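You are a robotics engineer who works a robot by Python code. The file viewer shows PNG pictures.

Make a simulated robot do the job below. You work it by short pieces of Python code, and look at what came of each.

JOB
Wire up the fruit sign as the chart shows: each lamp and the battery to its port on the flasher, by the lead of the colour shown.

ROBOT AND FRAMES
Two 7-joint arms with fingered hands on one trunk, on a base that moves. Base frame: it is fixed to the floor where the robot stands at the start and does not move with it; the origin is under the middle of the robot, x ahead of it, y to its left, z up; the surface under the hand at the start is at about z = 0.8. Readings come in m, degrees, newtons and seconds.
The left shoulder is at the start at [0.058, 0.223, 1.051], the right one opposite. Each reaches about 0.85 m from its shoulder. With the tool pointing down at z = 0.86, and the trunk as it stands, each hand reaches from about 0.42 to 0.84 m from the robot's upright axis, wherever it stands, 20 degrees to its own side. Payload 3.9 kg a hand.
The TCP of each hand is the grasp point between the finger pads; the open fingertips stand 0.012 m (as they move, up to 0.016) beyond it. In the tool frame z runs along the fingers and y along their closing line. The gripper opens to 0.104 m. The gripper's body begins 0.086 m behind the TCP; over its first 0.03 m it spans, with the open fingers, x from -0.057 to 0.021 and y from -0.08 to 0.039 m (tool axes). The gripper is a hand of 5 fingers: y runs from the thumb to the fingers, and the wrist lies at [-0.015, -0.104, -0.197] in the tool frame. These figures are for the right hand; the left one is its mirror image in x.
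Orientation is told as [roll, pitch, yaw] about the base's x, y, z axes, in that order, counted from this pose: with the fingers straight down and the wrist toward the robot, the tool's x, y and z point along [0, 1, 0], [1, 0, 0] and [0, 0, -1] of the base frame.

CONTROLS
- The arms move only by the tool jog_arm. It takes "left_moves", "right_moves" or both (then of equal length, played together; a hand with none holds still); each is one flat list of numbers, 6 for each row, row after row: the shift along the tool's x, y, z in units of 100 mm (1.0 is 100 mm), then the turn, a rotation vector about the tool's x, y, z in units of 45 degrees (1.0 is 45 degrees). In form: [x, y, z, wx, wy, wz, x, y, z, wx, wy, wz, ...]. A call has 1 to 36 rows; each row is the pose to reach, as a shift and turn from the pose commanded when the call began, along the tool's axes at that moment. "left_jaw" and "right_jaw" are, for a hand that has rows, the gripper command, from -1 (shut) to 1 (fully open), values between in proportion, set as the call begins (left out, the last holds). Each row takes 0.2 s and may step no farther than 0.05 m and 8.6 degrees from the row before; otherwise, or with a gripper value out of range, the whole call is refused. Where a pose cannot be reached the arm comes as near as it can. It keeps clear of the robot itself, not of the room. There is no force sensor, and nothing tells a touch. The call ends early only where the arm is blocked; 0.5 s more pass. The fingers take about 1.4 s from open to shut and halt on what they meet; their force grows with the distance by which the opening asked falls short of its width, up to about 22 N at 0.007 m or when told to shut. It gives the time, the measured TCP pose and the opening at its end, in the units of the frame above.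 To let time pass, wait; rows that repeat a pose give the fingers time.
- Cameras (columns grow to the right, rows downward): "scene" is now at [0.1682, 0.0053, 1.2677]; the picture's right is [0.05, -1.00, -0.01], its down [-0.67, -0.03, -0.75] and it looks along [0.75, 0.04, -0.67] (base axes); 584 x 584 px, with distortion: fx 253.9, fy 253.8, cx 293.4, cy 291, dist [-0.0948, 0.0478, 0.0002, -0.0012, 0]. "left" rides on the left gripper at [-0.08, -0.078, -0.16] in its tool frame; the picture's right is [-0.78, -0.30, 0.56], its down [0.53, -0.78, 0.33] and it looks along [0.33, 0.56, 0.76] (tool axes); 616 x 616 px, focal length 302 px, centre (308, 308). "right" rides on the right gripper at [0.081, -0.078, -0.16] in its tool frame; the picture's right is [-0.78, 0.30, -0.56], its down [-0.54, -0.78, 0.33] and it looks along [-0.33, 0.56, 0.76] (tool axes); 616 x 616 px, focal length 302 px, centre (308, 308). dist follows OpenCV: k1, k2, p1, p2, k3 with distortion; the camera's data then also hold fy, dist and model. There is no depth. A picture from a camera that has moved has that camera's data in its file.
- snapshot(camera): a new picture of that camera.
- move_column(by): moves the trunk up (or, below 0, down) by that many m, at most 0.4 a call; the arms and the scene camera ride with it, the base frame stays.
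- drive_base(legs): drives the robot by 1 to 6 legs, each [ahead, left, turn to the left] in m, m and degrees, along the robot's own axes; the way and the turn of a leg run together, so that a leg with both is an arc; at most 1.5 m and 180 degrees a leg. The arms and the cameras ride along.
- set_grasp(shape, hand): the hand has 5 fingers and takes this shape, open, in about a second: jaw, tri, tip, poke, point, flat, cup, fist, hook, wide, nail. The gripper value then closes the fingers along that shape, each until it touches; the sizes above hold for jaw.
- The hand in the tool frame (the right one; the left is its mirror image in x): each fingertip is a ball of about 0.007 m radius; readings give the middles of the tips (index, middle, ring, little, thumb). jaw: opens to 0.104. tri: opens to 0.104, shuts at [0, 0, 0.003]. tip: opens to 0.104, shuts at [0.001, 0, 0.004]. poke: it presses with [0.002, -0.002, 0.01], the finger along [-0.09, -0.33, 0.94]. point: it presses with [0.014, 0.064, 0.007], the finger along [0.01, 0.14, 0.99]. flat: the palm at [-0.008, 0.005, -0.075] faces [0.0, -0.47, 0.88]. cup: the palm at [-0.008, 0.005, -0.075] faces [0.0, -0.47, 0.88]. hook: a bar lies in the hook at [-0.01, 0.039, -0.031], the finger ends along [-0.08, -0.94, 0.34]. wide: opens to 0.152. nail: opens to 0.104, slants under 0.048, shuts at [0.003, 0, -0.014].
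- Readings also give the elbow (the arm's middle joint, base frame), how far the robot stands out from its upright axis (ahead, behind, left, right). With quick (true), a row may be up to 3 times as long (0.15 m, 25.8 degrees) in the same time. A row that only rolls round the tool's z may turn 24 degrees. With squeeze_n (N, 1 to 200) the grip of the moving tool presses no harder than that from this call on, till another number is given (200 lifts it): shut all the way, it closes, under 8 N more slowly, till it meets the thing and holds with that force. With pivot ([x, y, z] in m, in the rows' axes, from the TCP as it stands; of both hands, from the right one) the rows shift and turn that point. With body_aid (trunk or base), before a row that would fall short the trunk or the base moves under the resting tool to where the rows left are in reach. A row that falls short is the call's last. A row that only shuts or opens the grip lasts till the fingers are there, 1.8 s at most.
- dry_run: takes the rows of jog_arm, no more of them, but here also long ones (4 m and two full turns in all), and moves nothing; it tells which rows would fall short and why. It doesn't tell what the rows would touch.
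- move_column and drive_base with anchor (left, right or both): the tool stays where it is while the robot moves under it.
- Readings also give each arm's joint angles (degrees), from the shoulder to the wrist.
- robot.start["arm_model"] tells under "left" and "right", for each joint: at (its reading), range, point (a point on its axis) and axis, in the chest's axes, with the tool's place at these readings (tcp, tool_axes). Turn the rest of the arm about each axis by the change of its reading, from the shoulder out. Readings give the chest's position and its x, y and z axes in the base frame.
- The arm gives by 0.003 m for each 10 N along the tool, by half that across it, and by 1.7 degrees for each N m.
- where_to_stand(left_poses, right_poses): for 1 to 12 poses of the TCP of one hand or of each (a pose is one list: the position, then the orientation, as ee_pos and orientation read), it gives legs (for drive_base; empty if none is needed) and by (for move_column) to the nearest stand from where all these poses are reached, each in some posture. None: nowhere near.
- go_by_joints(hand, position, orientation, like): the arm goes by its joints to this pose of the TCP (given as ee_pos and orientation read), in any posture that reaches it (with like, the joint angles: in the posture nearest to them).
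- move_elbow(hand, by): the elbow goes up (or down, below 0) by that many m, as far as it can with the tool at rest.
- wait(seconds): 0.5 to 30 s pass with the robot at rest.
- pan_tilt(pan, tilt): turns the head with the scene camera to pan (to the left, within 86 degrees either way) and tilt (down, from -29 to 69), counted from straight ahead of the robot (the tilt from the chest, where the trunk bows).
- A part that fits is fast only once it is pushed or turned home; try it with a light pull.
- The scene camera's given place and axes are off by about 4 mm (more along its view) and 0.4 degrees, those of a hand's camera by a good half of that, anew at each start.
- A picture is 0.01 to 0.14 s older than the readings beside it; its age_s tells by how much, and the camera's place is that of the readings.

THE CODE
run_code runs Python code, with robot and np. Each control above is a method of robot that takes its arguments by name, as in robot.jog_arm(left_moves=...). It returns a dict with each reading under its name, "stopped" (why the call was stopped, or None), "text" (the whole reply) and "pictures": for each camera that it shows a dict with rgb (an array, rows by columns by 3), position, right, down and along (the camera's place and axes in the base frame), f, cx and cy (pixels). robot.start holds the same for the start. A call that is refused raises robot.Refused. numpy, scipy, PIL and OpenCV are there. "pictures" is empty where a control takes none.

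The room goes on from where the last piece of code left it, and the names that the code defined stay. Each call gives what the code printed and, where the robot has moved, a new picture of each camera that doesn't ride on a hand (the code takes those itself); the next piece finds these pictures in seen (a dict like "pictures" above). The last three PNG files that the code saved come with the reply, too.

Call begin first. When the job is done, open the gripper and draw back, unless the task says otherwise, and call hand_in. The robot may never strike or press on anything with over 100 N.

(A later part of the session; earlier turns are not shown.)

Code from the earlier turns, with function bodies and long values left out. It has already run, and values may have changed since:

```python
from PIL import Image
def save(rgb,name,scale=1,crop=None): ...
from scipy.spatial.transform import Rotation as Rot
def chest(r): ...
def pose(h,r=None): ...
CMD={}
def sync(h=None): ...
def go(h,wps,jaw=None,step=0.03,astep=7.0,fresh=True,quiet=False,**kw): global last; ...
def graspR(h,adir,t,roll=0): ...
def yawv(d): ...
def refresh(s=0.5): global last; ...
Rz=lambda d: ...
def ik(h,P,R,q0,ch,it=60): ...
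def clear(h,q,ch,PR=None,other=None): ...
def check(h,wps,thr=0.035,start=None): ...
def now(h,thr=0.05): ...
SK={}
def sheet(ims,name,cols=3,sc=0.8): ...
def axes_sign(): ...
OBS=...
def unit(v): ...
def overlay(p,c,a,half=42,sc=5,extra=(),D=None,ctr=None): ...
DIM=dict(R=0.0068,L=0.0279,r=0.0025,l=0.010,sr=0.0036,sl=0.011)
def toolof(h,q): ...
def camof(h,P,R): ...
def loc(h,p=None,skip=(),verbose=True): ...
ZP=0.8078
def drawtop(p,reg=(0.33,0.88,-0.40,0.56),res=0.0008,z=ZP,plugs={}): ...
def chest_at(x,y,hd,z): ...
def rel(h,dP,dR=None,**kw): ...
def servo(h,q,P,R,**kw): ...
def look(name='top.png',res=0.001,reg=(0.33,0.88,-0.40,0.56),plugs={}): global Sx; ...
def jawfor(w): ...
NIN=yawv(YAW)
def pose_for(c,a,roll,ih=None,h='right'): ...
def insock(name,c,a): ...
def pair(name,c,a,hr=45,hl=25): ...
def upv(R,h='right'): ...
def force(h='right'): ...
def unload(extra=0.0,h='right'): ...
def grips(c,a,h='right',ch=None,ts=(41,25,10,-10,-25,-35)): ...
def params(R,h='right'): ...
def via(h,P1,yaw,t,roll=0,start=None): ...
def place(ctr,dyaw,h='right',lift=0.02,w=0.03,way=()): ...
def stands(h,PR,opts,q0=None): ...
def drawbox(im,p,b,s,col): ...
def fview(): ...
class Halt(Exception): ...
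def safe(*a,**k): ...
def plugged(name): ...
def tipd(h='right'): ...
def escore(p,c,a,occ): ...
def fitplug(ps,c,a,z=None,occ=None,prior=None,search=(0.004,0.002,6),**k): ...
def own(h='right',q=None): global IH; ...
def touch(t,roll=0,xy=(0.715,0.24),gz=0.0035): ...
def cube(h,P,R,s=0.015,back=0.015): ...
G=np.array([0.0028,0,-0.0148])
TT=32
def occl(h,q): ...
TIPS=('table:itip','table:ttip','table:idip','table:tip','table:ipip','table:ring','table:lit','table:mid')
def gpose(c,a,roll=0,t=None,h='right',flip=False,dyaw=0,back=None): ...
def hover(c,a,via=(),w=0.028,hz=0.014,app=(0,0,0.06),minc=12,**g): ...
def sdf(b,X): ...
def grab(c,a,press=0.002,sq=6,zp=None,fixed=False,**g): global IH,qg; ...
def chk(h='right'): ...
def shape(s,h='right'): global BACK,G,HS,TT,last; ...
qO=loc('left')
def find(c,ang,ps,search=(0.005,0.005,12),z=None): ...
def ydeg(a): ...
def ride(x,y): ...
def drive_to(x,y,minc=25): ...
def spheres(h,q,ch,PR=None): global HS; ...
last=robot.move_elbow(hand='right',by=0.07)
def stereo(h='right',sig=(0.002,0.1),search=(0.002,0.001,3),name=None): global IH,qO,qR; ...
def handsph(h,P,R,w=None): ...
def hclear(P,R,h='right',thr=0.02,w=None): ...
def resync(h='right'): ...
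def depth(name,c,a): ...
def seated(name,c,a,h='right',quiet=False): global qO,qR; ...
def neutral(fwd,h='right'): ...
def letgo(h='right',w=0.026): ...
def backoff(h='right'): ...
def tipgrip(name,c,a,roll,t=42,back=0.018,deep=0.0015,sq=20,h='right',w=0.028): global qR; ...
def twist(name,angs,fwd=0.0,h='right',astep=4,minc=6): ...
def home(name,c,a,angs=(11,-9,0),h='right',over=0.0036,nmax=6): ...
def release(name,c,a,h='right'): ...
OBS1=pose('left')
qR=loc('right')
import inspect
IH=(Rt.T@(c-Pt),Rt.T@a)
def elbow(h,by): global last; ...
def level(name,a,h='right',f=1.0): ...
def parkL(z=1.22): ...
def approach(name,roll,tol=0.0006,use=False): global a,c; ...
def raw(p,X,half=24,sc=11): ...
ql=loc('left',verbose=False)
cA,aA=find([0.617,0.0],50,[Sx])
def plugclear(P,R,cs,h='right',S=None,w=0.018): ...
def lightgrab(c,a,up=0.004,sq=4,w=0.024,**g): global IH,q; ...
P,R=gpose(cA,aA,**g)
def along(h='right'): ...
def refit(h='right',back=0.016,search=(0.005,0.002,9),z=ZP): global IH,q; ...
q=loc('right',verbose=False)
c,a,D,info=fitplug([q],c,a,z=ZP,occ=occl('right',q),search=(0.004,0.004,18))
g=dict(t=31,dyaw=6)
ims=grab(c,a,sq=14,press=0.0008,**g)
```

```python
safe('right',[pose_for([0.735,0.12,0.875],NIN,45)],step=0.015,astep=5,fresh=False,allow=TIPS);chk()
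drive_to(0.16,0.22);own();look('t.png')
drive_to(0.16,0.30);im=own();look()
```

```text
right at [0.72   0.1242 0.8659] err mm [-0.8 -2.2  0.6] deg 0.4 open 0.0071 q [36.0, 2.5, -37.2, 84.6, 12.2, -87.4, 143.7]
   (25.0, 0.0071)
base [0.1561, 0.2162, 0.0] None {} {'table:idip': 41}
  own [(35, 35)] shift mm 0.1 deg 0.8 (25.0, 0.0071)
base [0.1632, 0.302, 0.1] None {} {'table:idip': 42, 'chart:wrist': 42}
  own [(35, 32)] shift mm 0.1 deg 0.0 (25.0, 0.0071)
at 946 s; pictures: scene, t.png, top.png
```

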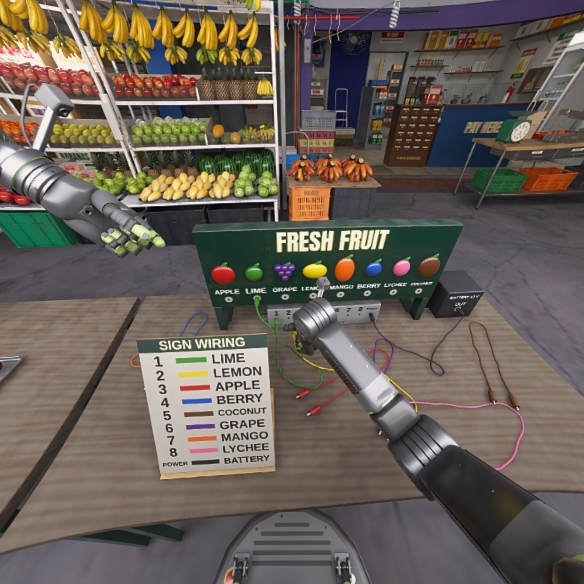

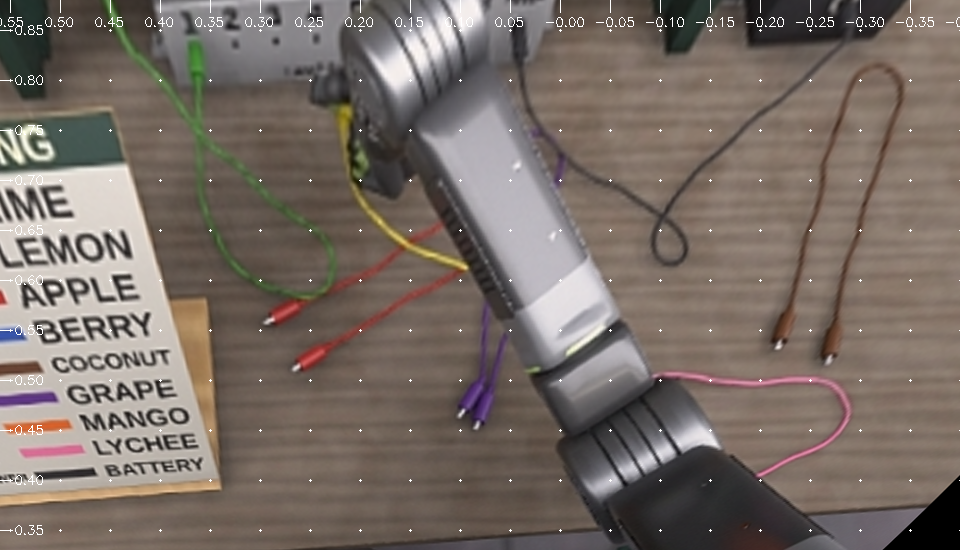

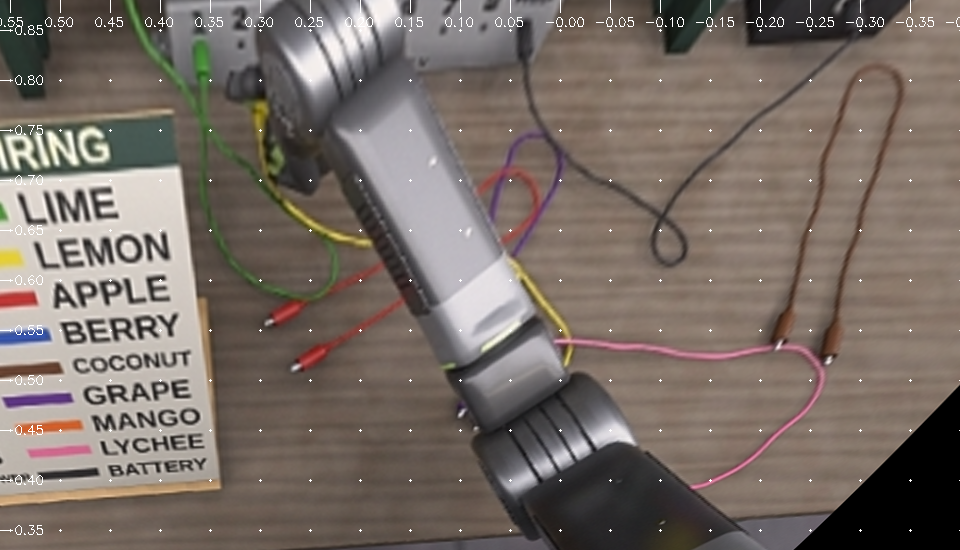

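```python
def drive_anchor(x,y,h='right'):
    global last
    bx,by,bh=last['robot x, y, heading'];d=Rz(-bh)@np.array([x-bx,y-by,0])
    last=robot.drive_base(legs=[[float(d[0]),float(d[1]),0]],anchor=h)
    print('base',last['robot x, y, heading'],last['stopped'],now('left'),now('right'),last['right_joint angles']);sync()
    if last['stopped']: raise Halt(last['stopped'])
name='p2';ROLL=45
ch=chest_at(0.16,0.42,0,chest(last)[0][2]);qq,e=ik('right',*pose('right'),last['right_joint angles'],ch,150)
print(np.round(qq),{k[0]+':'+v[1]:round(v[0]*1000) for k,v in clear('right',qq,ch,pose('right')).items() if v[0]<.05})
drive_anchor(0.16,0.42);chk()
Po=OBS1[0]+[0,0.0,0.0]
safe('left',[(Po+[0,0.1,0.22],OBS1[1]),(Po,OBS1[1])],minc=20)
safe('right',[pose_for(SK[name]-NIN*0.035,NIN,ROLL)],step=0.012,allow=TIPS)
own();c,a=stereo();print(insock(name,c,a));print(hclear(*pose_for(SK[name]-NIN*0.004,NIN,ROLL)));sheet(pair(name,c,a,70,35),'a.png',2,0.6);save(qO['rgb'],'l.png',1.3)
```

```text
[ 32.  15. -29.  92.  21. -87. 135.] {'table:idip': 42, 'chart:wrist': 42}
base [0.1557, 0.4233, 0.1] None {} {'table:idip': 42, 'chart:wrist': 40} [31.9, 15.5, -28.6, 91.9, 21.0, -86.8, 134.8]
   (25.0, 0.0071)
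left at [0.6371 0.5063 0.9578] err mm [ 1.9 -0.9  0.5] deg 0.0 open 0.0136 q [63.1, 41.6, -70.1, 80.3, 112.7, -63.9, 62.3]
  clearance {'table:idip': 12, 'table:palm': 33, 'lamps:cam': 35, 'in_p1:ttip': 22}
right at [0.7523 0.3228 0.8375] err mm [1.6 0.7 1.2] deg 0.3 open 0.0071 q [34.9, 12.1, -29.6, 80.3, 20.1, -79.3, 131.5]
  own [(35, 33)] shift mm 0.2 deg 0.2 (25.0, 0.0071)
  stereo [(35, 34), (35, 33)] (7, 4) moved [ 0.  -0.8  2.1] deg 5.0 t 26.4 [ 0.0192 -0.0019 -0.0052] (25.0, 0.0071)
tip: gap 23.7 right 0.7 up 3.0 mm; axis right 1.7 up 4.4 deg
{'table:idip': 16, 'table:ipip': 16, 'sign:cam': 4, 'lamps:cam': 1, 'flasher:itip': 14, 'flasher:ttip': 16, 'in_p1:tip': 17, 'in_p1:ttip': 18}
at 955 s; pictures: scene, a.png, l.png
```

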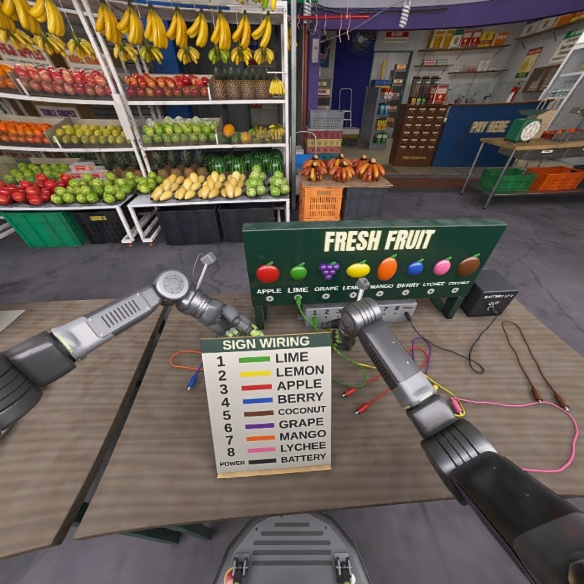

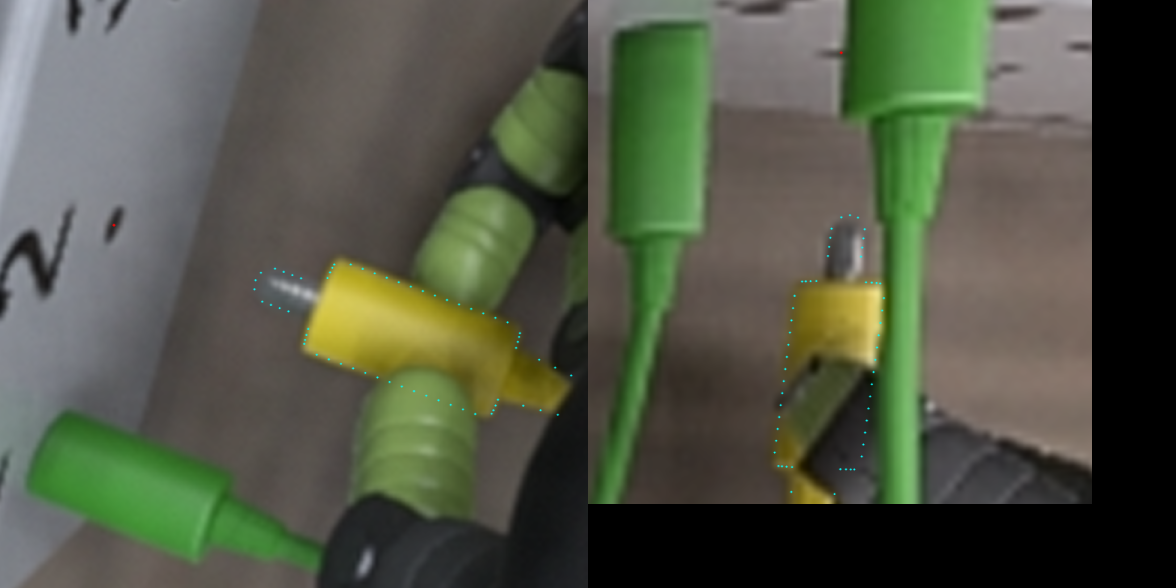

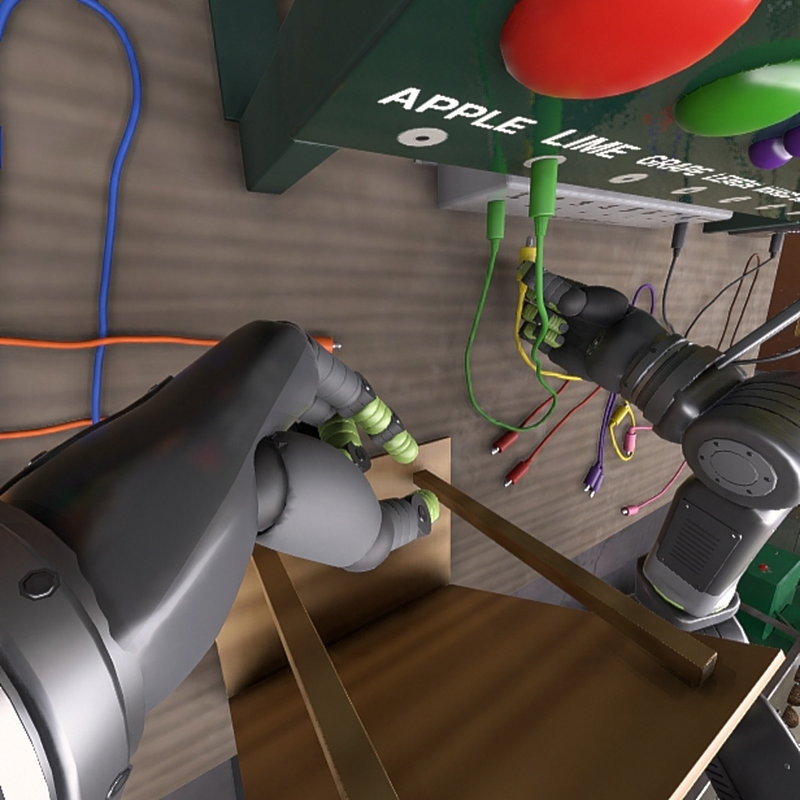

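```python
def tplug(): return np.degrees(np.arctan2(IH[1][2],IH[1][0]))
def axis_for(roll,tmin=31.,mx=4.5):
    """plug axis to enter with: NIN, tipped a little so that the hand camera stays off the sign"""
    d=np.clip(tmin-tplug(),0,mx);U=upv(graspR('right',NIN,31,roll))
    return unit(NIN*np.cos(np.radians(d))+U*np.sin(np.radians(d)))
def entry(name,roll,dep):
    ax=axis_for(roll);return pose_for(SK[name]+ax*(dep-DIM['l']),ax,roll)
def rolltable(name,rolls=(25,30,35,40,45,50,55,60,65),tw=7):
    for r in rolls:
        o={}
        for s in (-tw,0,tw):
            for k,v in hclear(*entry(name,r+s,0.0065),thr=0.016).items():
                if not k.startswith('flasher') and not k.startswith('sign:i') and not k.startswith('sign:t'): o[k]=min(o.get(k,99),v)
        print(r,o)
def align(name,gap,c,a,h='right',ang=True,step=0.008,ax=None):
    ax=NIN if ax is None else ax
    P,R=toolof(h,qR);dR=Rot.align_vectors([ax],[a])[0].as_matrix() if ang else np.eye(3)
    tip=c+a*DIM['l'];P2=SK[name]-NIN*gap+dR@(P-tip)
    return rel(h,P2-P,dR,step=step,quiet=True)
def approach(name,roll,tol=0.0006,use=False):
    global c,a
    resync();P,R=entry(name,roll,0);go('right',[(P-NIN*0.008,R)],fresh=False,step=0.008,astep=4,quiet=True);refresh(.5)
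    n,r,u=axes_sign()
    for k in range(6):
        c,a=stereo(search=None,name=None if (use or k==0) else name);print('  ',insock(name,c,a));d=c+a*DIM['l']-SK[name]
        ax=axis_for(roll);e=np.hypot(d@r,d@u);ang=np.degrees(np.arccos(min(1,a@ax)))
        if k and e<tol*(1+.25*(k>2)+.3*(k>3)) and -d@n<0.005: return True
        align(name,0.004 if k==0 else 0.0035 if use else 0.0025,c,a,ang=ang>1.5,ax=ax);refresh(.5)
    return False
rolltable('p2')
P,R=pose('left');print(check('left',[(P+[0,0.01,-0.05],R)],0.06))
safe('left',[(P+[0,0.01,-0.05],R)],minc=25)
c,a=stereo();print(insock(name,c,a));sheet(pair(name,c,a,70,35),'a.png',2,0.6)
```

```text
25 {'lamps:cam': 4, 'in_p1:tip': -1, 'in_p1:ttip': 14}
30 {'lamps:cam': 4, 'in_p1:tip': 2, 'in_p1:ttip': 14}
35 {'lamps:cam': 4, 'in_p1:tip': 5, 'in_p1:ttip': 15}
40 {'lamps:cam': 4, 'in_p1:tip': 8, 'in_p1:ttip': 15, 'table:ipip': 13, 'table:idip': 14}
45 {'lamps:cam': 3, 'in_p1:tip': 11, 'in_p1:ttip': 15, 'table:idip': 11, 'table:ipip': 9}
50 {'table:idip': 9, 'lamps:cam': 4, 'in_p1:tip': 14, 'table:ipip': 5}
55 {'table:ipip': 1, 'table:idip': 7, 'lamps:cam': 4}
60 {'table:ipip': -3, 'table:idip': 5, 'lamps:cam': 9}
65 {'table:ipip': -6, 'table:idip': 4, 'lamps:cam': 11}
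({}, np.float64(0.0), array([ 59.,  40., -70.,  74., 113., -63.,  55.]))
left at [0.6376 0.5165 0.9085] err mm [0.6 0.3 0.6] deg 0.3 open 0.0136 q [58.3, 40.1, -69.7, 75.2, 112.5, -62.5, 55.6]
  stereo [(36, 36), (37, 30)] (7, 4) moved [ 0.   0.1 -0.2] deg 0.2 t 26.2 [ 0.0191 -0.0019 -0.0051] (25.0, 0.0071)
tip: gap 23.3 right 0.2 up 2.9 mm; axis right 1.8 up 4.5 deg
at 955 s; pictures: scene, a.png
```

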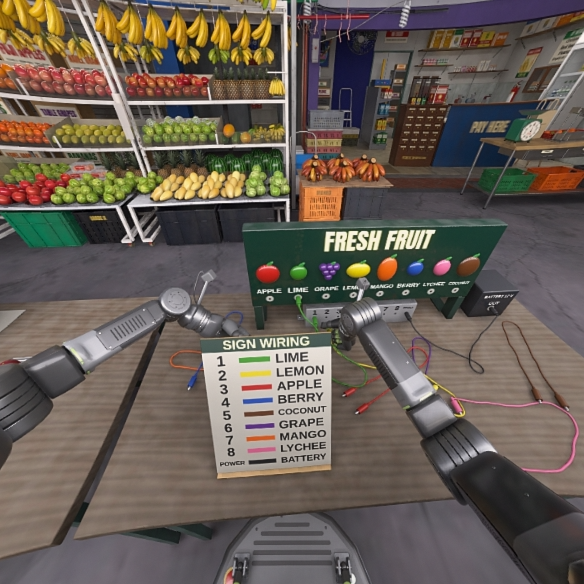

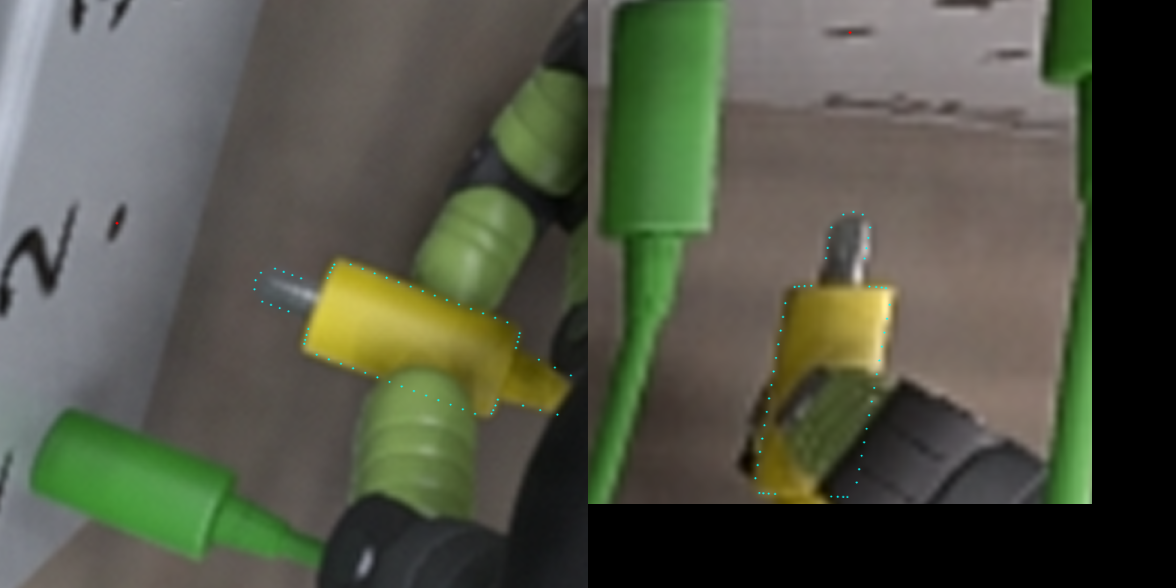

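```python
print(type(OBS['lamps']),type(OBS['lamps'][0]) if isinstance(OBS['lamps'],tuple) else '')
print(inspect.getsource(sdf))
L=OBS['lamps'];pts=(L[0] if isinstance(L,tuple) else L).data
n_,r_,u_=axes_sign()
for nm in ('apple','lime','grape','lemon','mango','berry','lychee','coconut'):
    d=pts-SK[nm];m=np.abs(d@r_)<0.041;print(nm,'out %.1f'%(-(d[m]@n_).min()*1e3),'r',np.round([(d[m]@r_).min()*1e3,(d[m]@r_).max()*1e3]),'z',np.round([pts[m,2].min(),pts[m,2].max()],3))
for r in range(24,66,3):
    P,R=entry('p2',r,0.0065);cp=camof('right',P,R)['position'];print(r,np.round(cp,3),'out %.1f'%(-(cp-SK['p2'])@n_*1e3),{k:v for k,v in hclear(P,R,thr=0.03).items() if k.endswith('cam')})
```

```text
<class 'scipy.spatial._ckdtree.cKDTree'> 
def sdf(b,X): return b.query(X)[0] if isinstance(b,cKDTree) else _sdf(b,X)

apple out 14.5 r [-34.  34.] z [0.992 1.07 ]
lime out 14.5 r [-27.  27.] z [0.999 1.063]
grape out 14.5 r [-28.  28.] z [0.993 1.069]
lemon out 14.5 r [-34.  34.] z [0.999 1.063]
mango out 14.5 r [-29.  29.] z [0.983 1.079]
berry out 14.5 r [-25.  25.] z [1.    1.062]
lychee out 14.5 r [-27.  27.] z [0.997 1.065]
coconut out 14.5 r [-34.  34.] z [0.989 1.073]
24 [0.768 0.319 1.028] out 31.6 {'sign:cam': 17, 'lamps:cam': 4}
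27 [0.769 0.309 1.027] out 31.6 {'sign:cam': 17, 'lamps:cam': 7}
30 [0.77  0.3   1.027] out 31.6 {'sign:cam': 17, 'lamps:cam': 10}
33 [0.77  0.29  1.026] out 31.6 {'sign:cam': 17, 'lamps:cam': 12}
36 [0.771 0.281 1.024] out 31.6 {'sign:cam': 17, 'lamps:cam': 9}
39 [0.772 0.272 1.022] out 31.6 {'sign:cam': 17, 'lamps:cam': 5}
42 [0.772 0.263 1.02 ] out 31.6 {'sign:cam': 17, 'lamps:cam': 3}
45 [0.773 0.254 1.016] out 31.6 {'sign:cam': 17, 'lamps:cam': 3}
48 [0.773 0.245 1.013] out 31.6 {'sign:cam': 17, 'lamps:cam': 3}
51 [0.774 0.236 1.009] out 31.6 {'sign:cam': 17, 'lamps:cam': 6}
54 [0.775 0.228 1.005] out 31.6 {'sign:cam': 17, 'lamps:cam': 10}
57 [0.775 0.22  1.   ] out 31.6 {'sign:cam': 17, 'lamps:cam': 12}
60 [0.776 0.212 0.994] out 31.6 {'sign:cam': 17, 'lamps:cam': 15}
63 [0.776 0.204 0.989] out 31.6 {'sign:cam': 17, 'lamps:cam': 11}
at 955 s; pictures: none, as the robot has not moved
```

```python
ROLL=35
safe('right',[(entry(name,ROLL,0)[0]-NIN*0.025,entry(name,ROLL,0)[1])],allow=TIPS,astep=4);c,a=stereo()
ok=approach(name,ROLL);print(ok,hclear(*toolof('right',qR)))
ims=pair(name,c,a,40,22)
if ok:
    gap=-depth(name,c,a)
    resync();rel('right',NIN*(gap+0.003),step=0.002,quiet=True);refresh(.5)
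    c,a=stereo(search=None,name=name);print(insock(name,c,a),force(),hclear(*toolof('right',qR)))
    ims+=pair(name,c,a,40,22)
sheet(ims,'a.png',2,0.8)
```

```text
clearance {'table:idip': 14, 'lamps:cam': 35, 'in_p1:ttip': 18}
right at [0.7492 0.3216 0.8318] err mm [-1.5  0.  -0.8] deg 0.3 open 0.0071 q [37.0, 10.1, -34.4, 79.1, 11.5, -85.1, 135.0]
  stereo [(36, 33), (36, 32)] (8, 4) moved [ 0.  -0.   0.1] deg 0.2 t 26.1 [ 0.0192 -0.0019 -0.0051] (25.0, 0.0071)
  stereo [(36, 35), (34, 32)] (8, 4) moved [ 0.  0. -0.] deg 0.4 t 26.5 [ 0.0192 -0.0019 -0.0051] (25.0, 0.0071)
   tip: gap 7.6 right -0.1 up 0.6 mm; axis right 2.2 up 3.4 deg
  stereo [(36, 36), (33, 25)] (7, 3) moved [-0.  -0.   0.1] deg 0.3 t 26.2 [ 0.0192 -0.002  -0.0052] (25.0, 0.0071)
   tip: gap 4.0 right 0.2 up -0.8 mm; axis right 2.3 up 3.6 deg
  stereo [(36, 33), (34, 31)] (7, 3) moved [ 0.   0.  -0.1] deg 0.3 t 26.3 [ 0.0192 -0.0019 -0.0051] (25.0, 0.0071)
   tip: gap 2.2 right 0.0 up -0.0 mm; axis right 2.4 up 3.4 deg
True {'table:idip': 20, 'lamps:cam': 18, 'in_p1:tip': 9, 'in_p1:ttip': 15}
  stereo [(35, 29), (34, 30)] (6, 3) moved [-0.3  0.2  0.4] deg 1.9 t 25.3 [ 0.019  -0.0023 -0.0054] (24.9, 0.0071)
tip: gap -1.8 right -0.1 up 0.3 mm; axis right 1.7 up 5.2 deg cmd-actual mm: fwd 0.9 up 0.2 side -0.5 | N fwd 5 up 2 side -3 {'table:idip': 19, 'lamps:cam': 14, 'flasher:itip': 18, 'in_p1:tip': 8, 'in_p1:ttip': 15}
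at 962 s; pictures: scene, a.png
```

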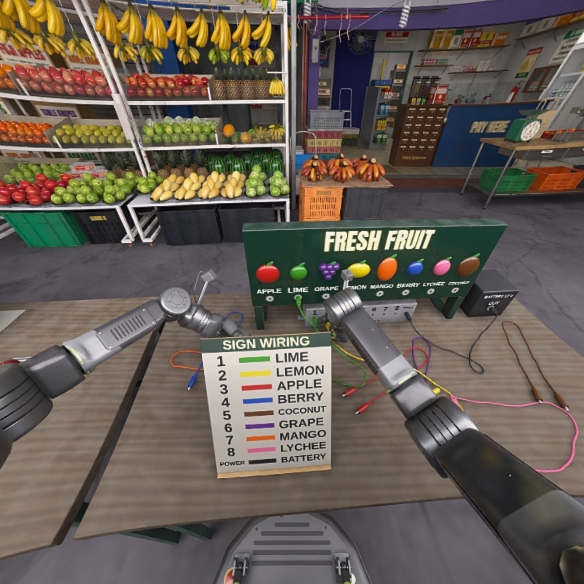

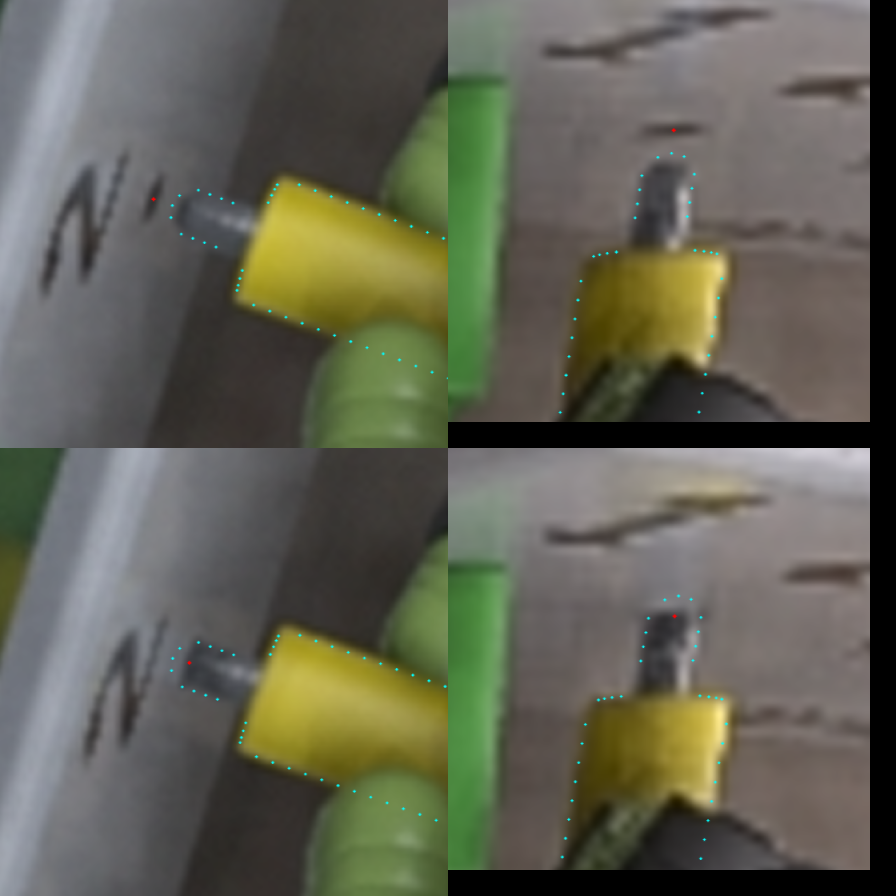

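```python
def centre(name,c,a,f=1.0,back=0.019,h='right'):
    d=c-a*back-SK[name];d=d-NIN*(d@NIN);d=d*min(1,0.003/max(1e-6,np.linalg.norm(d)))
    rel(h,-d*f,step=0.001,quiet=True);return d
print(centre(name,c,a)*1000)
c,a=seated(name,c,a)
twist(name,[-4,2,-4,0],0.003);refresh(.5)
c,a=seated(name,c,a);print(hclear(*toolof('right',qR)))
sheet(pair(name,c,a,40,22),'a.png',2,0.8)
```

```text
[-0.0647  0.9193 -2.3475]
   depth 2.5 axis r -0.2 u -0.3 [(34, 32), (35, 29)] grip back 17.9 above 0.7 (23.7, 0.0069) cmd-actual mm: fwd -0.2 up -0.2 side -0.5 
   depth 3.5 axis r -9.7 u 4.9 [(36, 31), (28, 25)] grip back 15.7 above 1.4 (23.9, 0.0065) cmd-actual mm: fwd 2.5 up 0.8 side -3.9 
{'sign:cam': 19, 'lamps:cam': 11, 'flasher:itip': 17, 'flasher:ttip': 19, 'in_p1:tip': 9}
at 967 s; pictures: scene, a.png
```

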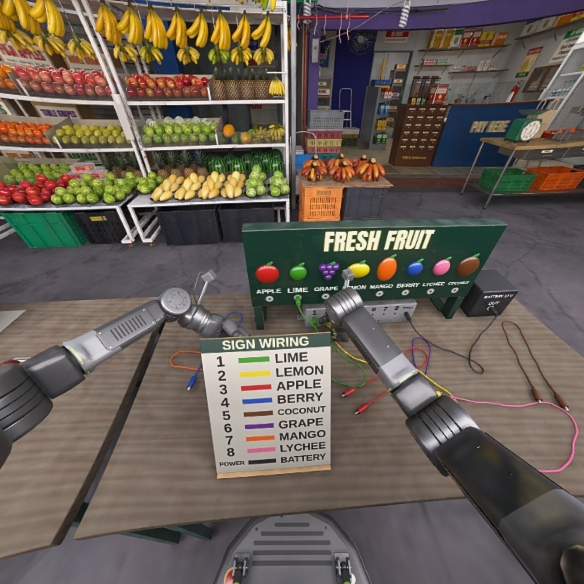

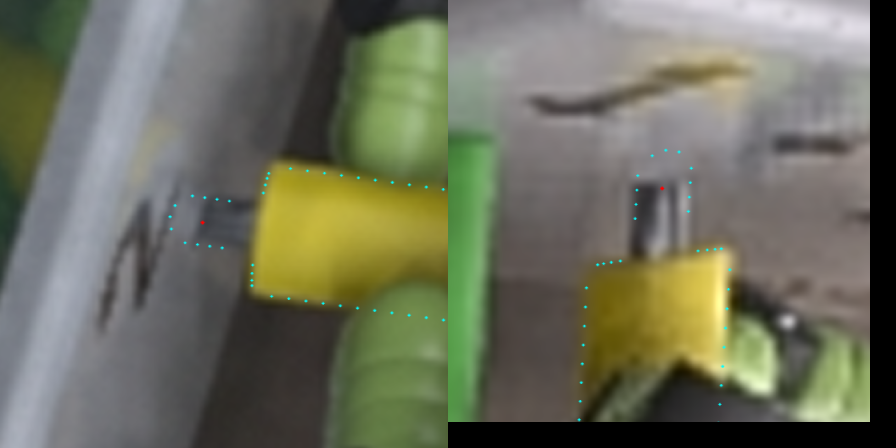

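```python
rel('right',-NIN*0.002,step=0.001,quiet=True);c,a=seated(name,c,a)
for k in range(3):
    if np.degrees(np.arccos(min(1,a@NIN)))<2.5: break
    print(centre(name,c,a,back=0.017)*1000);refresh(.5);c,a=seated(name,c,a)
print(hclear(*toolof('right',qR)))
sheet(pair(name,c,a,50,25),'a.png',2,0.8)
```

```text
depth 3.2 axis r -8.7 u 3.6 [(34, 29), (27, 25)] grip back 16.1 above 1.5 (23.6, 0.0061) cmd-actual mm: fwd 1.3 up 0.5 side -3.3 
[ 0.1999 -2.8394 -0.9475]
   depth 3.1 axis r -6.9 u 3.1 [(35, 31), (30, 28)] grip back 16.2 above 1.1 (24.7, 0.0063) cmd-actual mm: fwd 1.7 up 0.2 side -5.5 
[ 0.196  -2.7843 -1.0996]
   depth 2.9 axis r -3.2 u 2.5 [(34, 31), (32, 29)] grip back 16.1 above 1.0 (26.5, 0.0064) cmd-actual mm: fwd 2.1 up 0.5 side -6.4 
[ 0.0879 -1.2493 -1.0311]
   depth 2.9 axis r -1.6 u 1.8 [(35, 34), (35, 33)] grip back 15.8 above 1.3 (24.9, 0.0065) cmd-actual mm: fwd 2.8 up 0.8 side -6.5 
{'sign:cam': 20, 'lamps:cam': 14, 'flasher:itip': 19, 'in_p1:tip': 9, 'in_p1:ttip': 14}
at 971 s; pictures: scene, a.png
```

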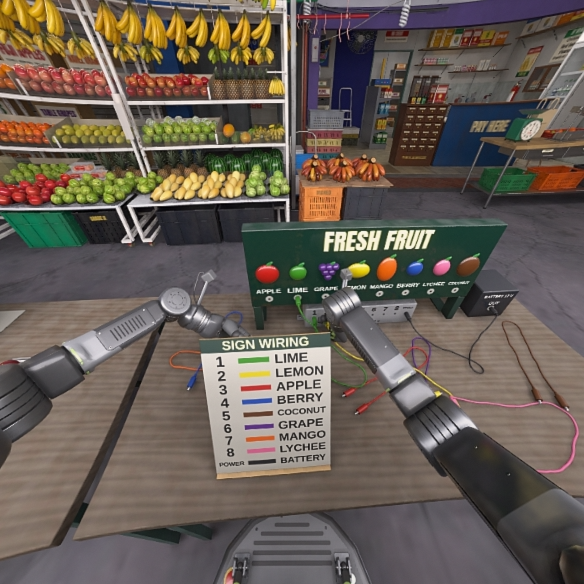

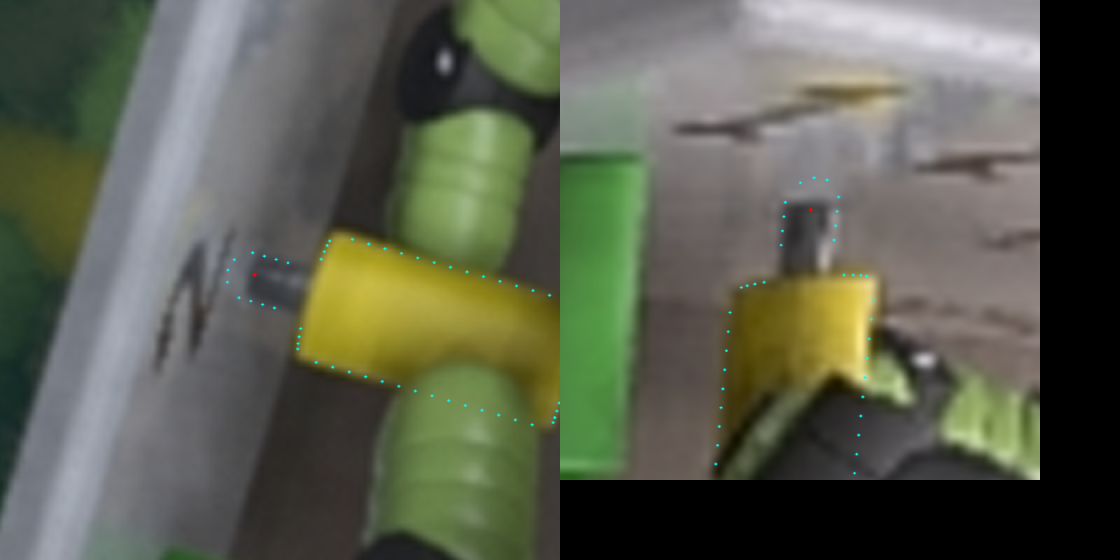

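```python
Pm,Rm=pose('right');Pt,Rt=toolof('right',qR)
print('cmd',CMD['right'][0],'read',Pm,'pnp',Pt,qR['n'],np.round(qR['d'][:3]*1e3,1),np.round(np.degrees(qR['d'][3:]),2))
print('rot cmd->read',np.round(np.degrees(Rot.from_matrix(Rm@CMD['right'][1].T).as_rotvec()),2))
print(last['right_fingertips'],last['right_joint angles'],now('right'))
save(qR['rgb'],'r.png',1.5);save(qO['rgb'],'l.png',2.6,crop=(300,60,616,376))
```

```text
cmd [0.7792 0.3294 0.838 ] read [0.7771 0.3234 0.8323] pnp [0.7768 0.3243 0.8337] 6 [-0.3 -1.1  0.4] [ 0.02 -0.04 -0.09]
rot cmd->read [ 0.19  0.74 -0.58]
[[0.011, 0.0126, -0.0115], [-0.0082, -0.0022, -0.0582], [-0.0255, -0.0047, -0.0664], [-0.0369, -0.0051, -0.0709], [0.0043, -0.011, -0.0158]] [41.8, 7.6, -34.5, 70.7, 11.9, -83.1, 133.4] {'table:idip': 16, 'table:palm': 39, 'sign:tmcp': 33, 'sign:cam': 17, 'lamps:cam': 13, 'flasher:itip': 19, 'flasher:palm': 45, 'chart:fore': 45, 'in_p1:ttip': 9, 'in_p1:palm': 49}
at 971 s; pictures: r.png, l.png
```

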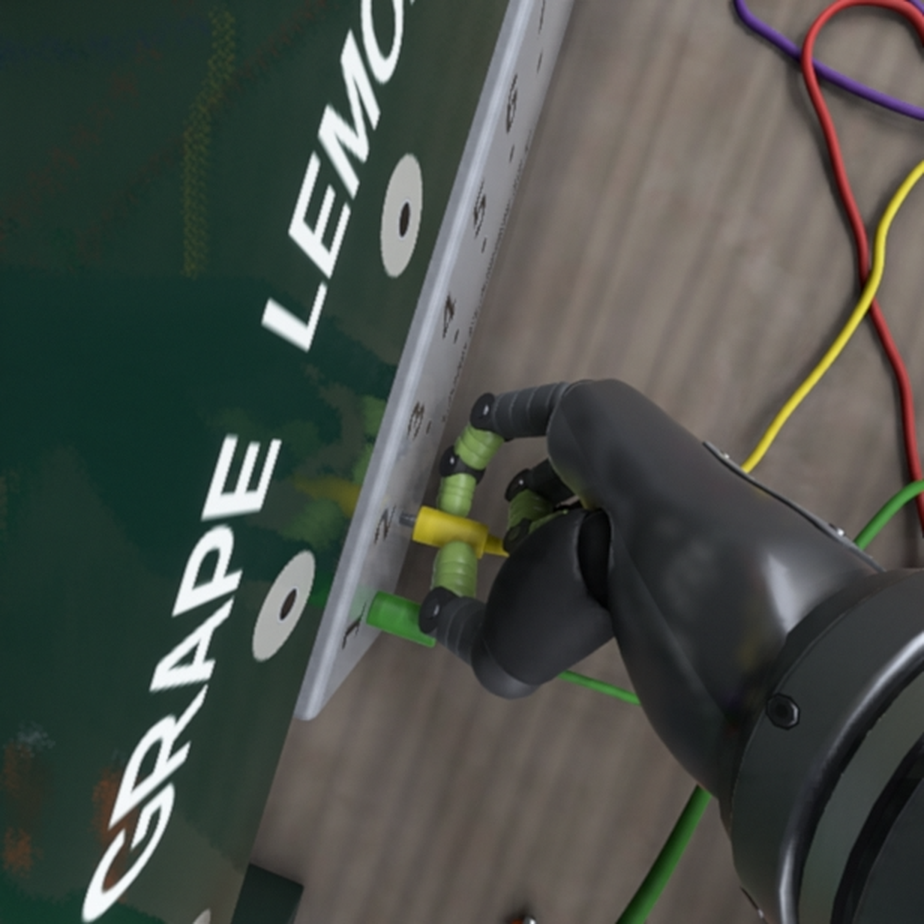

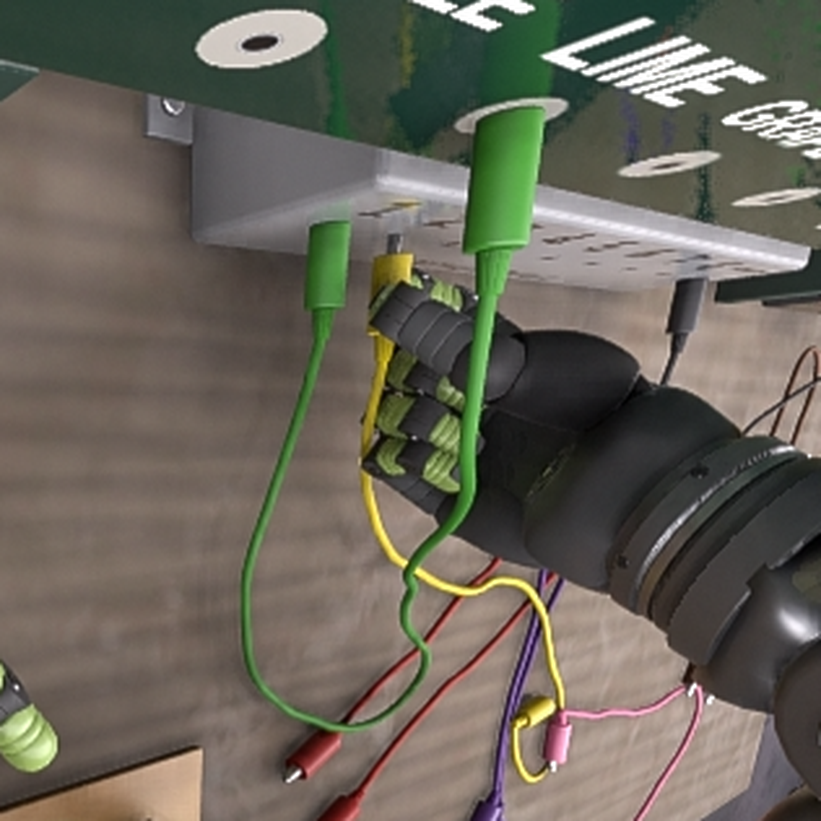

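```python
print(last['text'][:1500])
P0=toolof('right',qR)[0];d=P0-CMD['right'][0]
rel('right',d*0.5,step=0.002,quiet=True);refresh(.5)
c,a=seated(name,c,a);print('moved',np.round((toolof('right',qR)[0]-P0)*1e3,1),'asked',np.round(d*500,1),last['right_fingertips'][0])
```

```text
clock: 971.3
left_ee_pos: [0.6366, 0.5154, 0.9087]
left_orientation: [-65.4, 51.8, -10.4]
left_opening: 0.0136
left_shape: tip
left_fingertips: [[-0.0012, 0.0136, 0.0039], [0.009, -0.004, -0.0471], [0.0255, -0.0069, -0.0565], [0.0362, -0.008, -0.0611], [0.0002, -0.016, 0.0036]]
left_joint angles: [58.3, 40.2, -69.8, 75.5, 112.4, -62.4, 55.8]
left_elbow: [0.3945, 0.8446, 1.0853]
right_ee_pos: [0.7771, 0.3234, 0.8323]
right_orientation: [30.1, 34.9, -86.2]
right_opening: 0.0065
right_shape: nail
right_fingertips: [[0.011, 0.0126, -0.0115], [-0.0082, -0.0022, -0.0582], [-0.0255, -0.0047, -0.0664], [-0.0369, -0.0051, -0.0709], [0.0043, -0.011, -0.0158]]
right_joint angles: [41.8, 7.6, -34.5, 70.7, 11.9, -83.1, 133.4]
right_elbow: [0.399, 0.1723, 0.9831]
trunk travel left (down, up): [-0.333, 0.058]
robot x, y, heading: [0.1558, 0.4233, 0.1]
stands out: [0.64, 0.345, 0.495, 0.33]
chest position: [0.1345, 0.4229, 1.2181]
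chest axes: [[0.9999, 0.003, -0.0165], [-0.003, 1.0, 0.0005], [0.0165, -0.0005, 0.9999]]
head pan, tilt: [-0.1, 39.9]
   depth 2.8 axis r -2.8 u 2.5 [(36, 32), (35, 33)] grip back 15.8 above 1.1 (24.9, 0.0064) cmd-actual mm: fwd 1.4 up 0.3 side -4.0 
moved [ 0.1 -0.6 -0.3] asked [-1.2 -2.6 -2.2] [0.011, 0.0126, -0.0115]
at 973 s; pictures: scene
```

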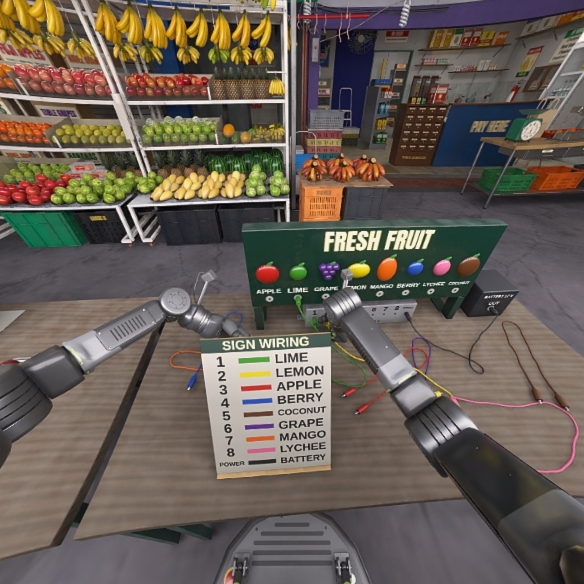

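```python
P0=toolof('right',qR)[0];d=P0-CMD['right'][0]
rel('right',d,step=0.002,quiet=True);refresh(.5);c,a=seated(name,c,a)
rel('right',[0,0,0],jaw=jawfor(0.016),quiet=True);refresh(.5)
c,a=seated(name,c,a);print(last['right_fingertips'][0],last['right_fingertips'][4])
sheet(pair(name,c,a,50,25),'a.png',2,0.8)
```

```text
depth 1.5 axis r -5.0 u 4.5 [(37, 31), (33, 30)] grip back 16.2 above 1.1 (25.9, 0.0063) cmd-actual mm: fwd 0.9 up 0.0 side -1.4 
   depth 3.4 axis r -4.6 u 5.6 [(13, 6), (9, 8)] grip back 21.7 above 0.7 (32.4, 0.0184) cmd-actual mm: fwd 1.0 up -0.4 side 0.7 
[0.0029, 0.0156, -0.0144] [0.0029, -0.0168, -0.0147]
at 976 s; pictures: scene, a.png
```

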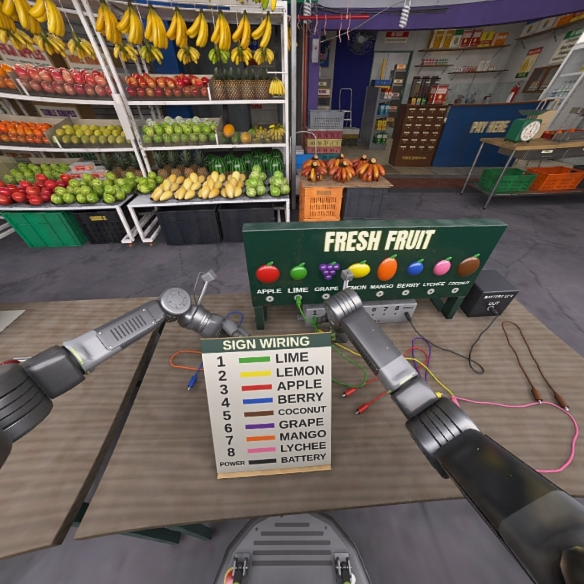

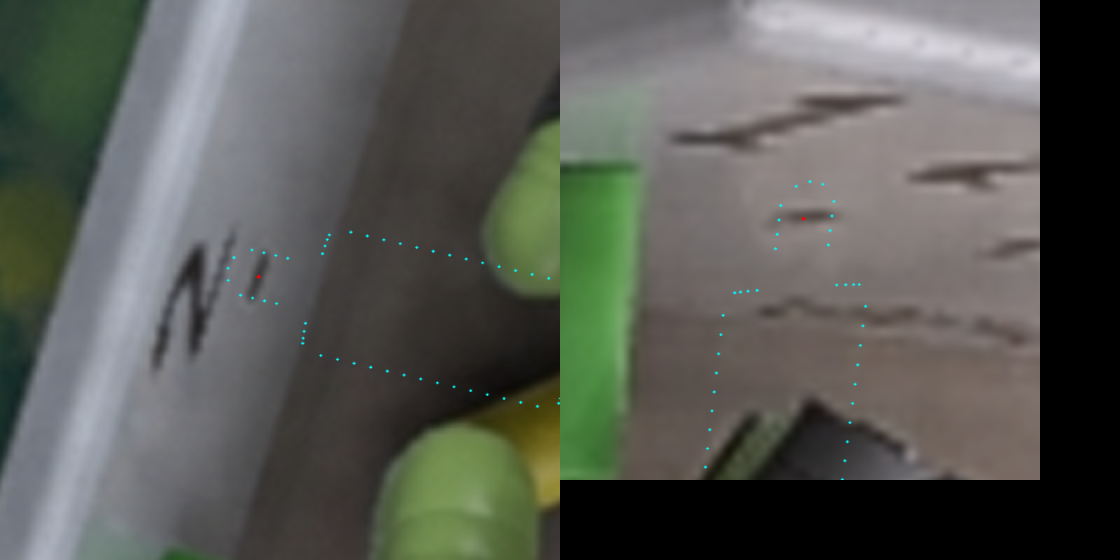

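```python
P,R=CMD['right']
safe('right',[(P-NIN*0.02+[0,-0.005,0.015],R),(P-NIN*0.05+[0,-0.03,0.05],graspR('right',NIN,31,15))],jaw=jawfor(0.028),step=0.012,fresh=False,minc=4,allow=TIPS)
q=loc('right');ql=loc('left')
Image.fromarray(drawtop(q,(0.60,0.85,0.15,0.47),res=0.0004)).save('t.png');save(ql['rgb'],'l.png',2.6,crop=(300,60,616,376))
```

```text
NOT MOVED right {'chart:wrist': -10} 0.0003 [  41.   12.  -43.   88.    0. -103.  135.] every row is in reach
Traceback (most recent call last):
  File "code150", line 2, in <module>
    safe('right',[(P-NIN*0.02+[0,-0.005,0.015],R),(P-NIN*0.05+[0,-0.03,0.05],graspR('right',NIN,31,15))],jaw=jawfor(0.028),step=0.012,fresh=False,minc=4,allow=TIPS)
    ~~~~^^^^^^^^^^^^^^^^^^^^^^^^^^^^^^^^^^^^^^^^^^^^^^^^^^^^^^^^^^^^^^^^^^^^^^^^^^^^^^^^^^^^^^^^^^^^^^^^^^^^^^^^^^^^^^^^^^^^^^^^^^^^^^^^^^^^^^^^^^^^^^^^^^^^^^^^^^^^
  File "code62", line 5, in safe
    if not _safe(*a,**k): raise Halt('move not made or stopped')
                          ^^^^^^^^^^^^^^^^^^^^^^^^^^^^^^^^^^^^^^
Halt: move not made or stopped
at 976 s; pictures: scene
```

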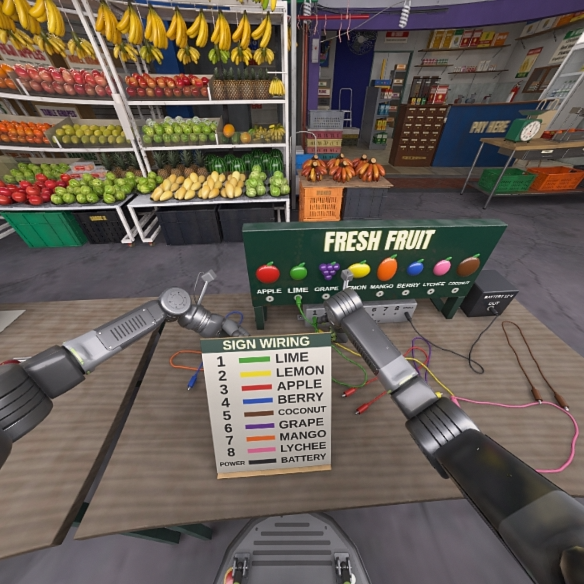

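```python
P,R=CMD['right']
safe('right',[(P-NIN*0.015+[0,-0.008,0.015],R),(P-NIN*0.03+[0,-0.07,0.04],R)],jaw=jawfor(0.028),step=0.012,fresh=False,minc=4,allow=TIPS)
q=loc('right');ql=loc('left')
Image.fromarray(drawtop(q,(0.60,0.85,0.15,0.47),res=0.0004)).save('t.png');save(ql['rgb'],'l.png',2.6,crop=(300,60,616,376))
```

```text
clearance {'table:idip': 24, 'sign:cam': 28, 'lamps:cam': 23, 'flasher:itip': 28, 'in_p1:ttip': 16}
right at [0.7461 0.2509 0.8719] err mm [-0.8 -0.6 -1.4] deg 0.2 open 0.0285 q [36.9, 18.5, -29.2, 87.0, 18.0, -90.0, 129.3]
  loc right 10 of 10 [-0.3 -0.8 -1.1] [-0.08  0.   -0.04]
  loc left 4 of 4 [ 0.3  1.1 -1.6] [-0.07 -0.02  0.02]
at 979 s; pictures: scene, t.png, l.png
```

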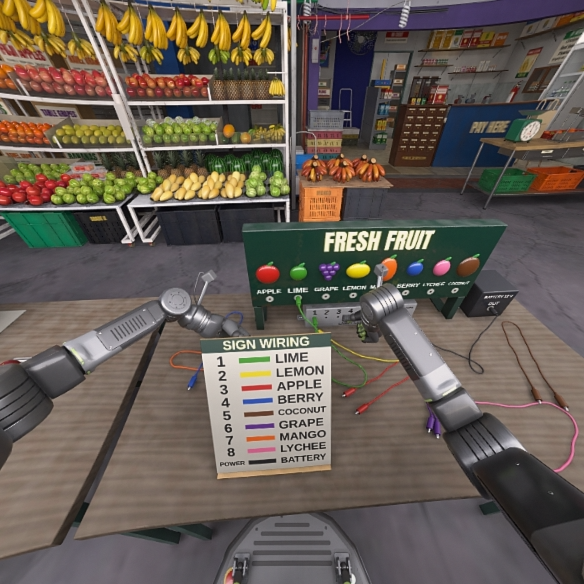

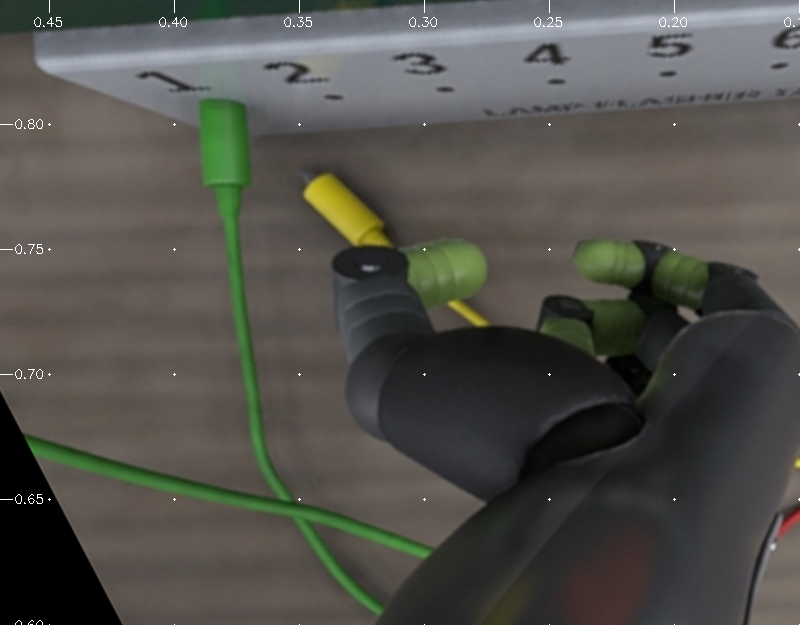

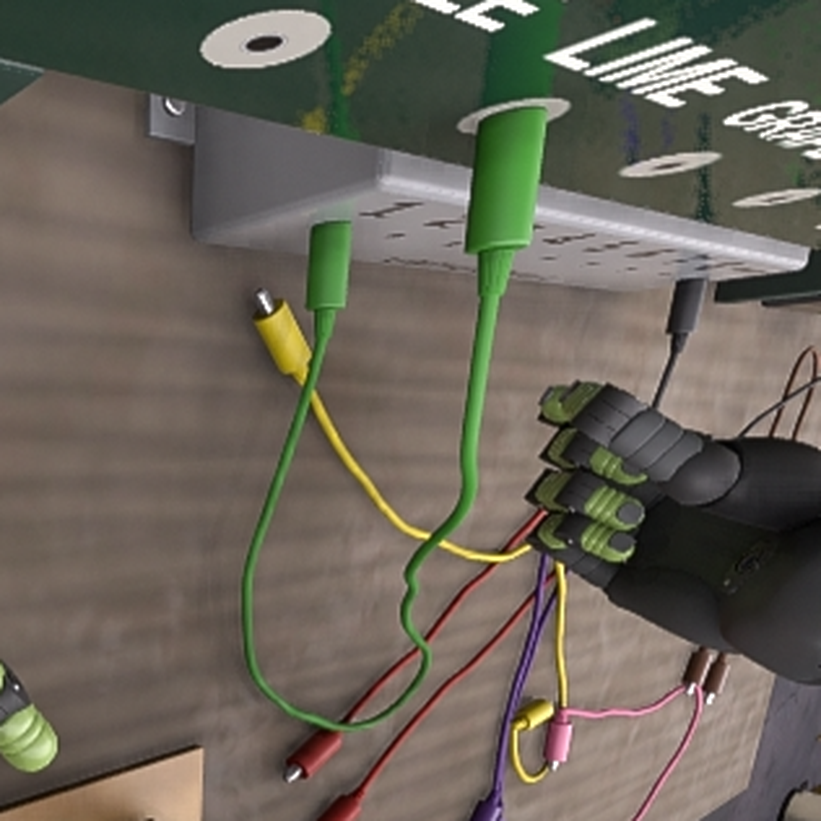

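```python
Image.fromarray(drawtop(ql,(0.40,0.85,-0.10,0.47),res=0.0006,z=0.803)).save('t.png')
```

```text
at 979 s; pictures: t.png
```

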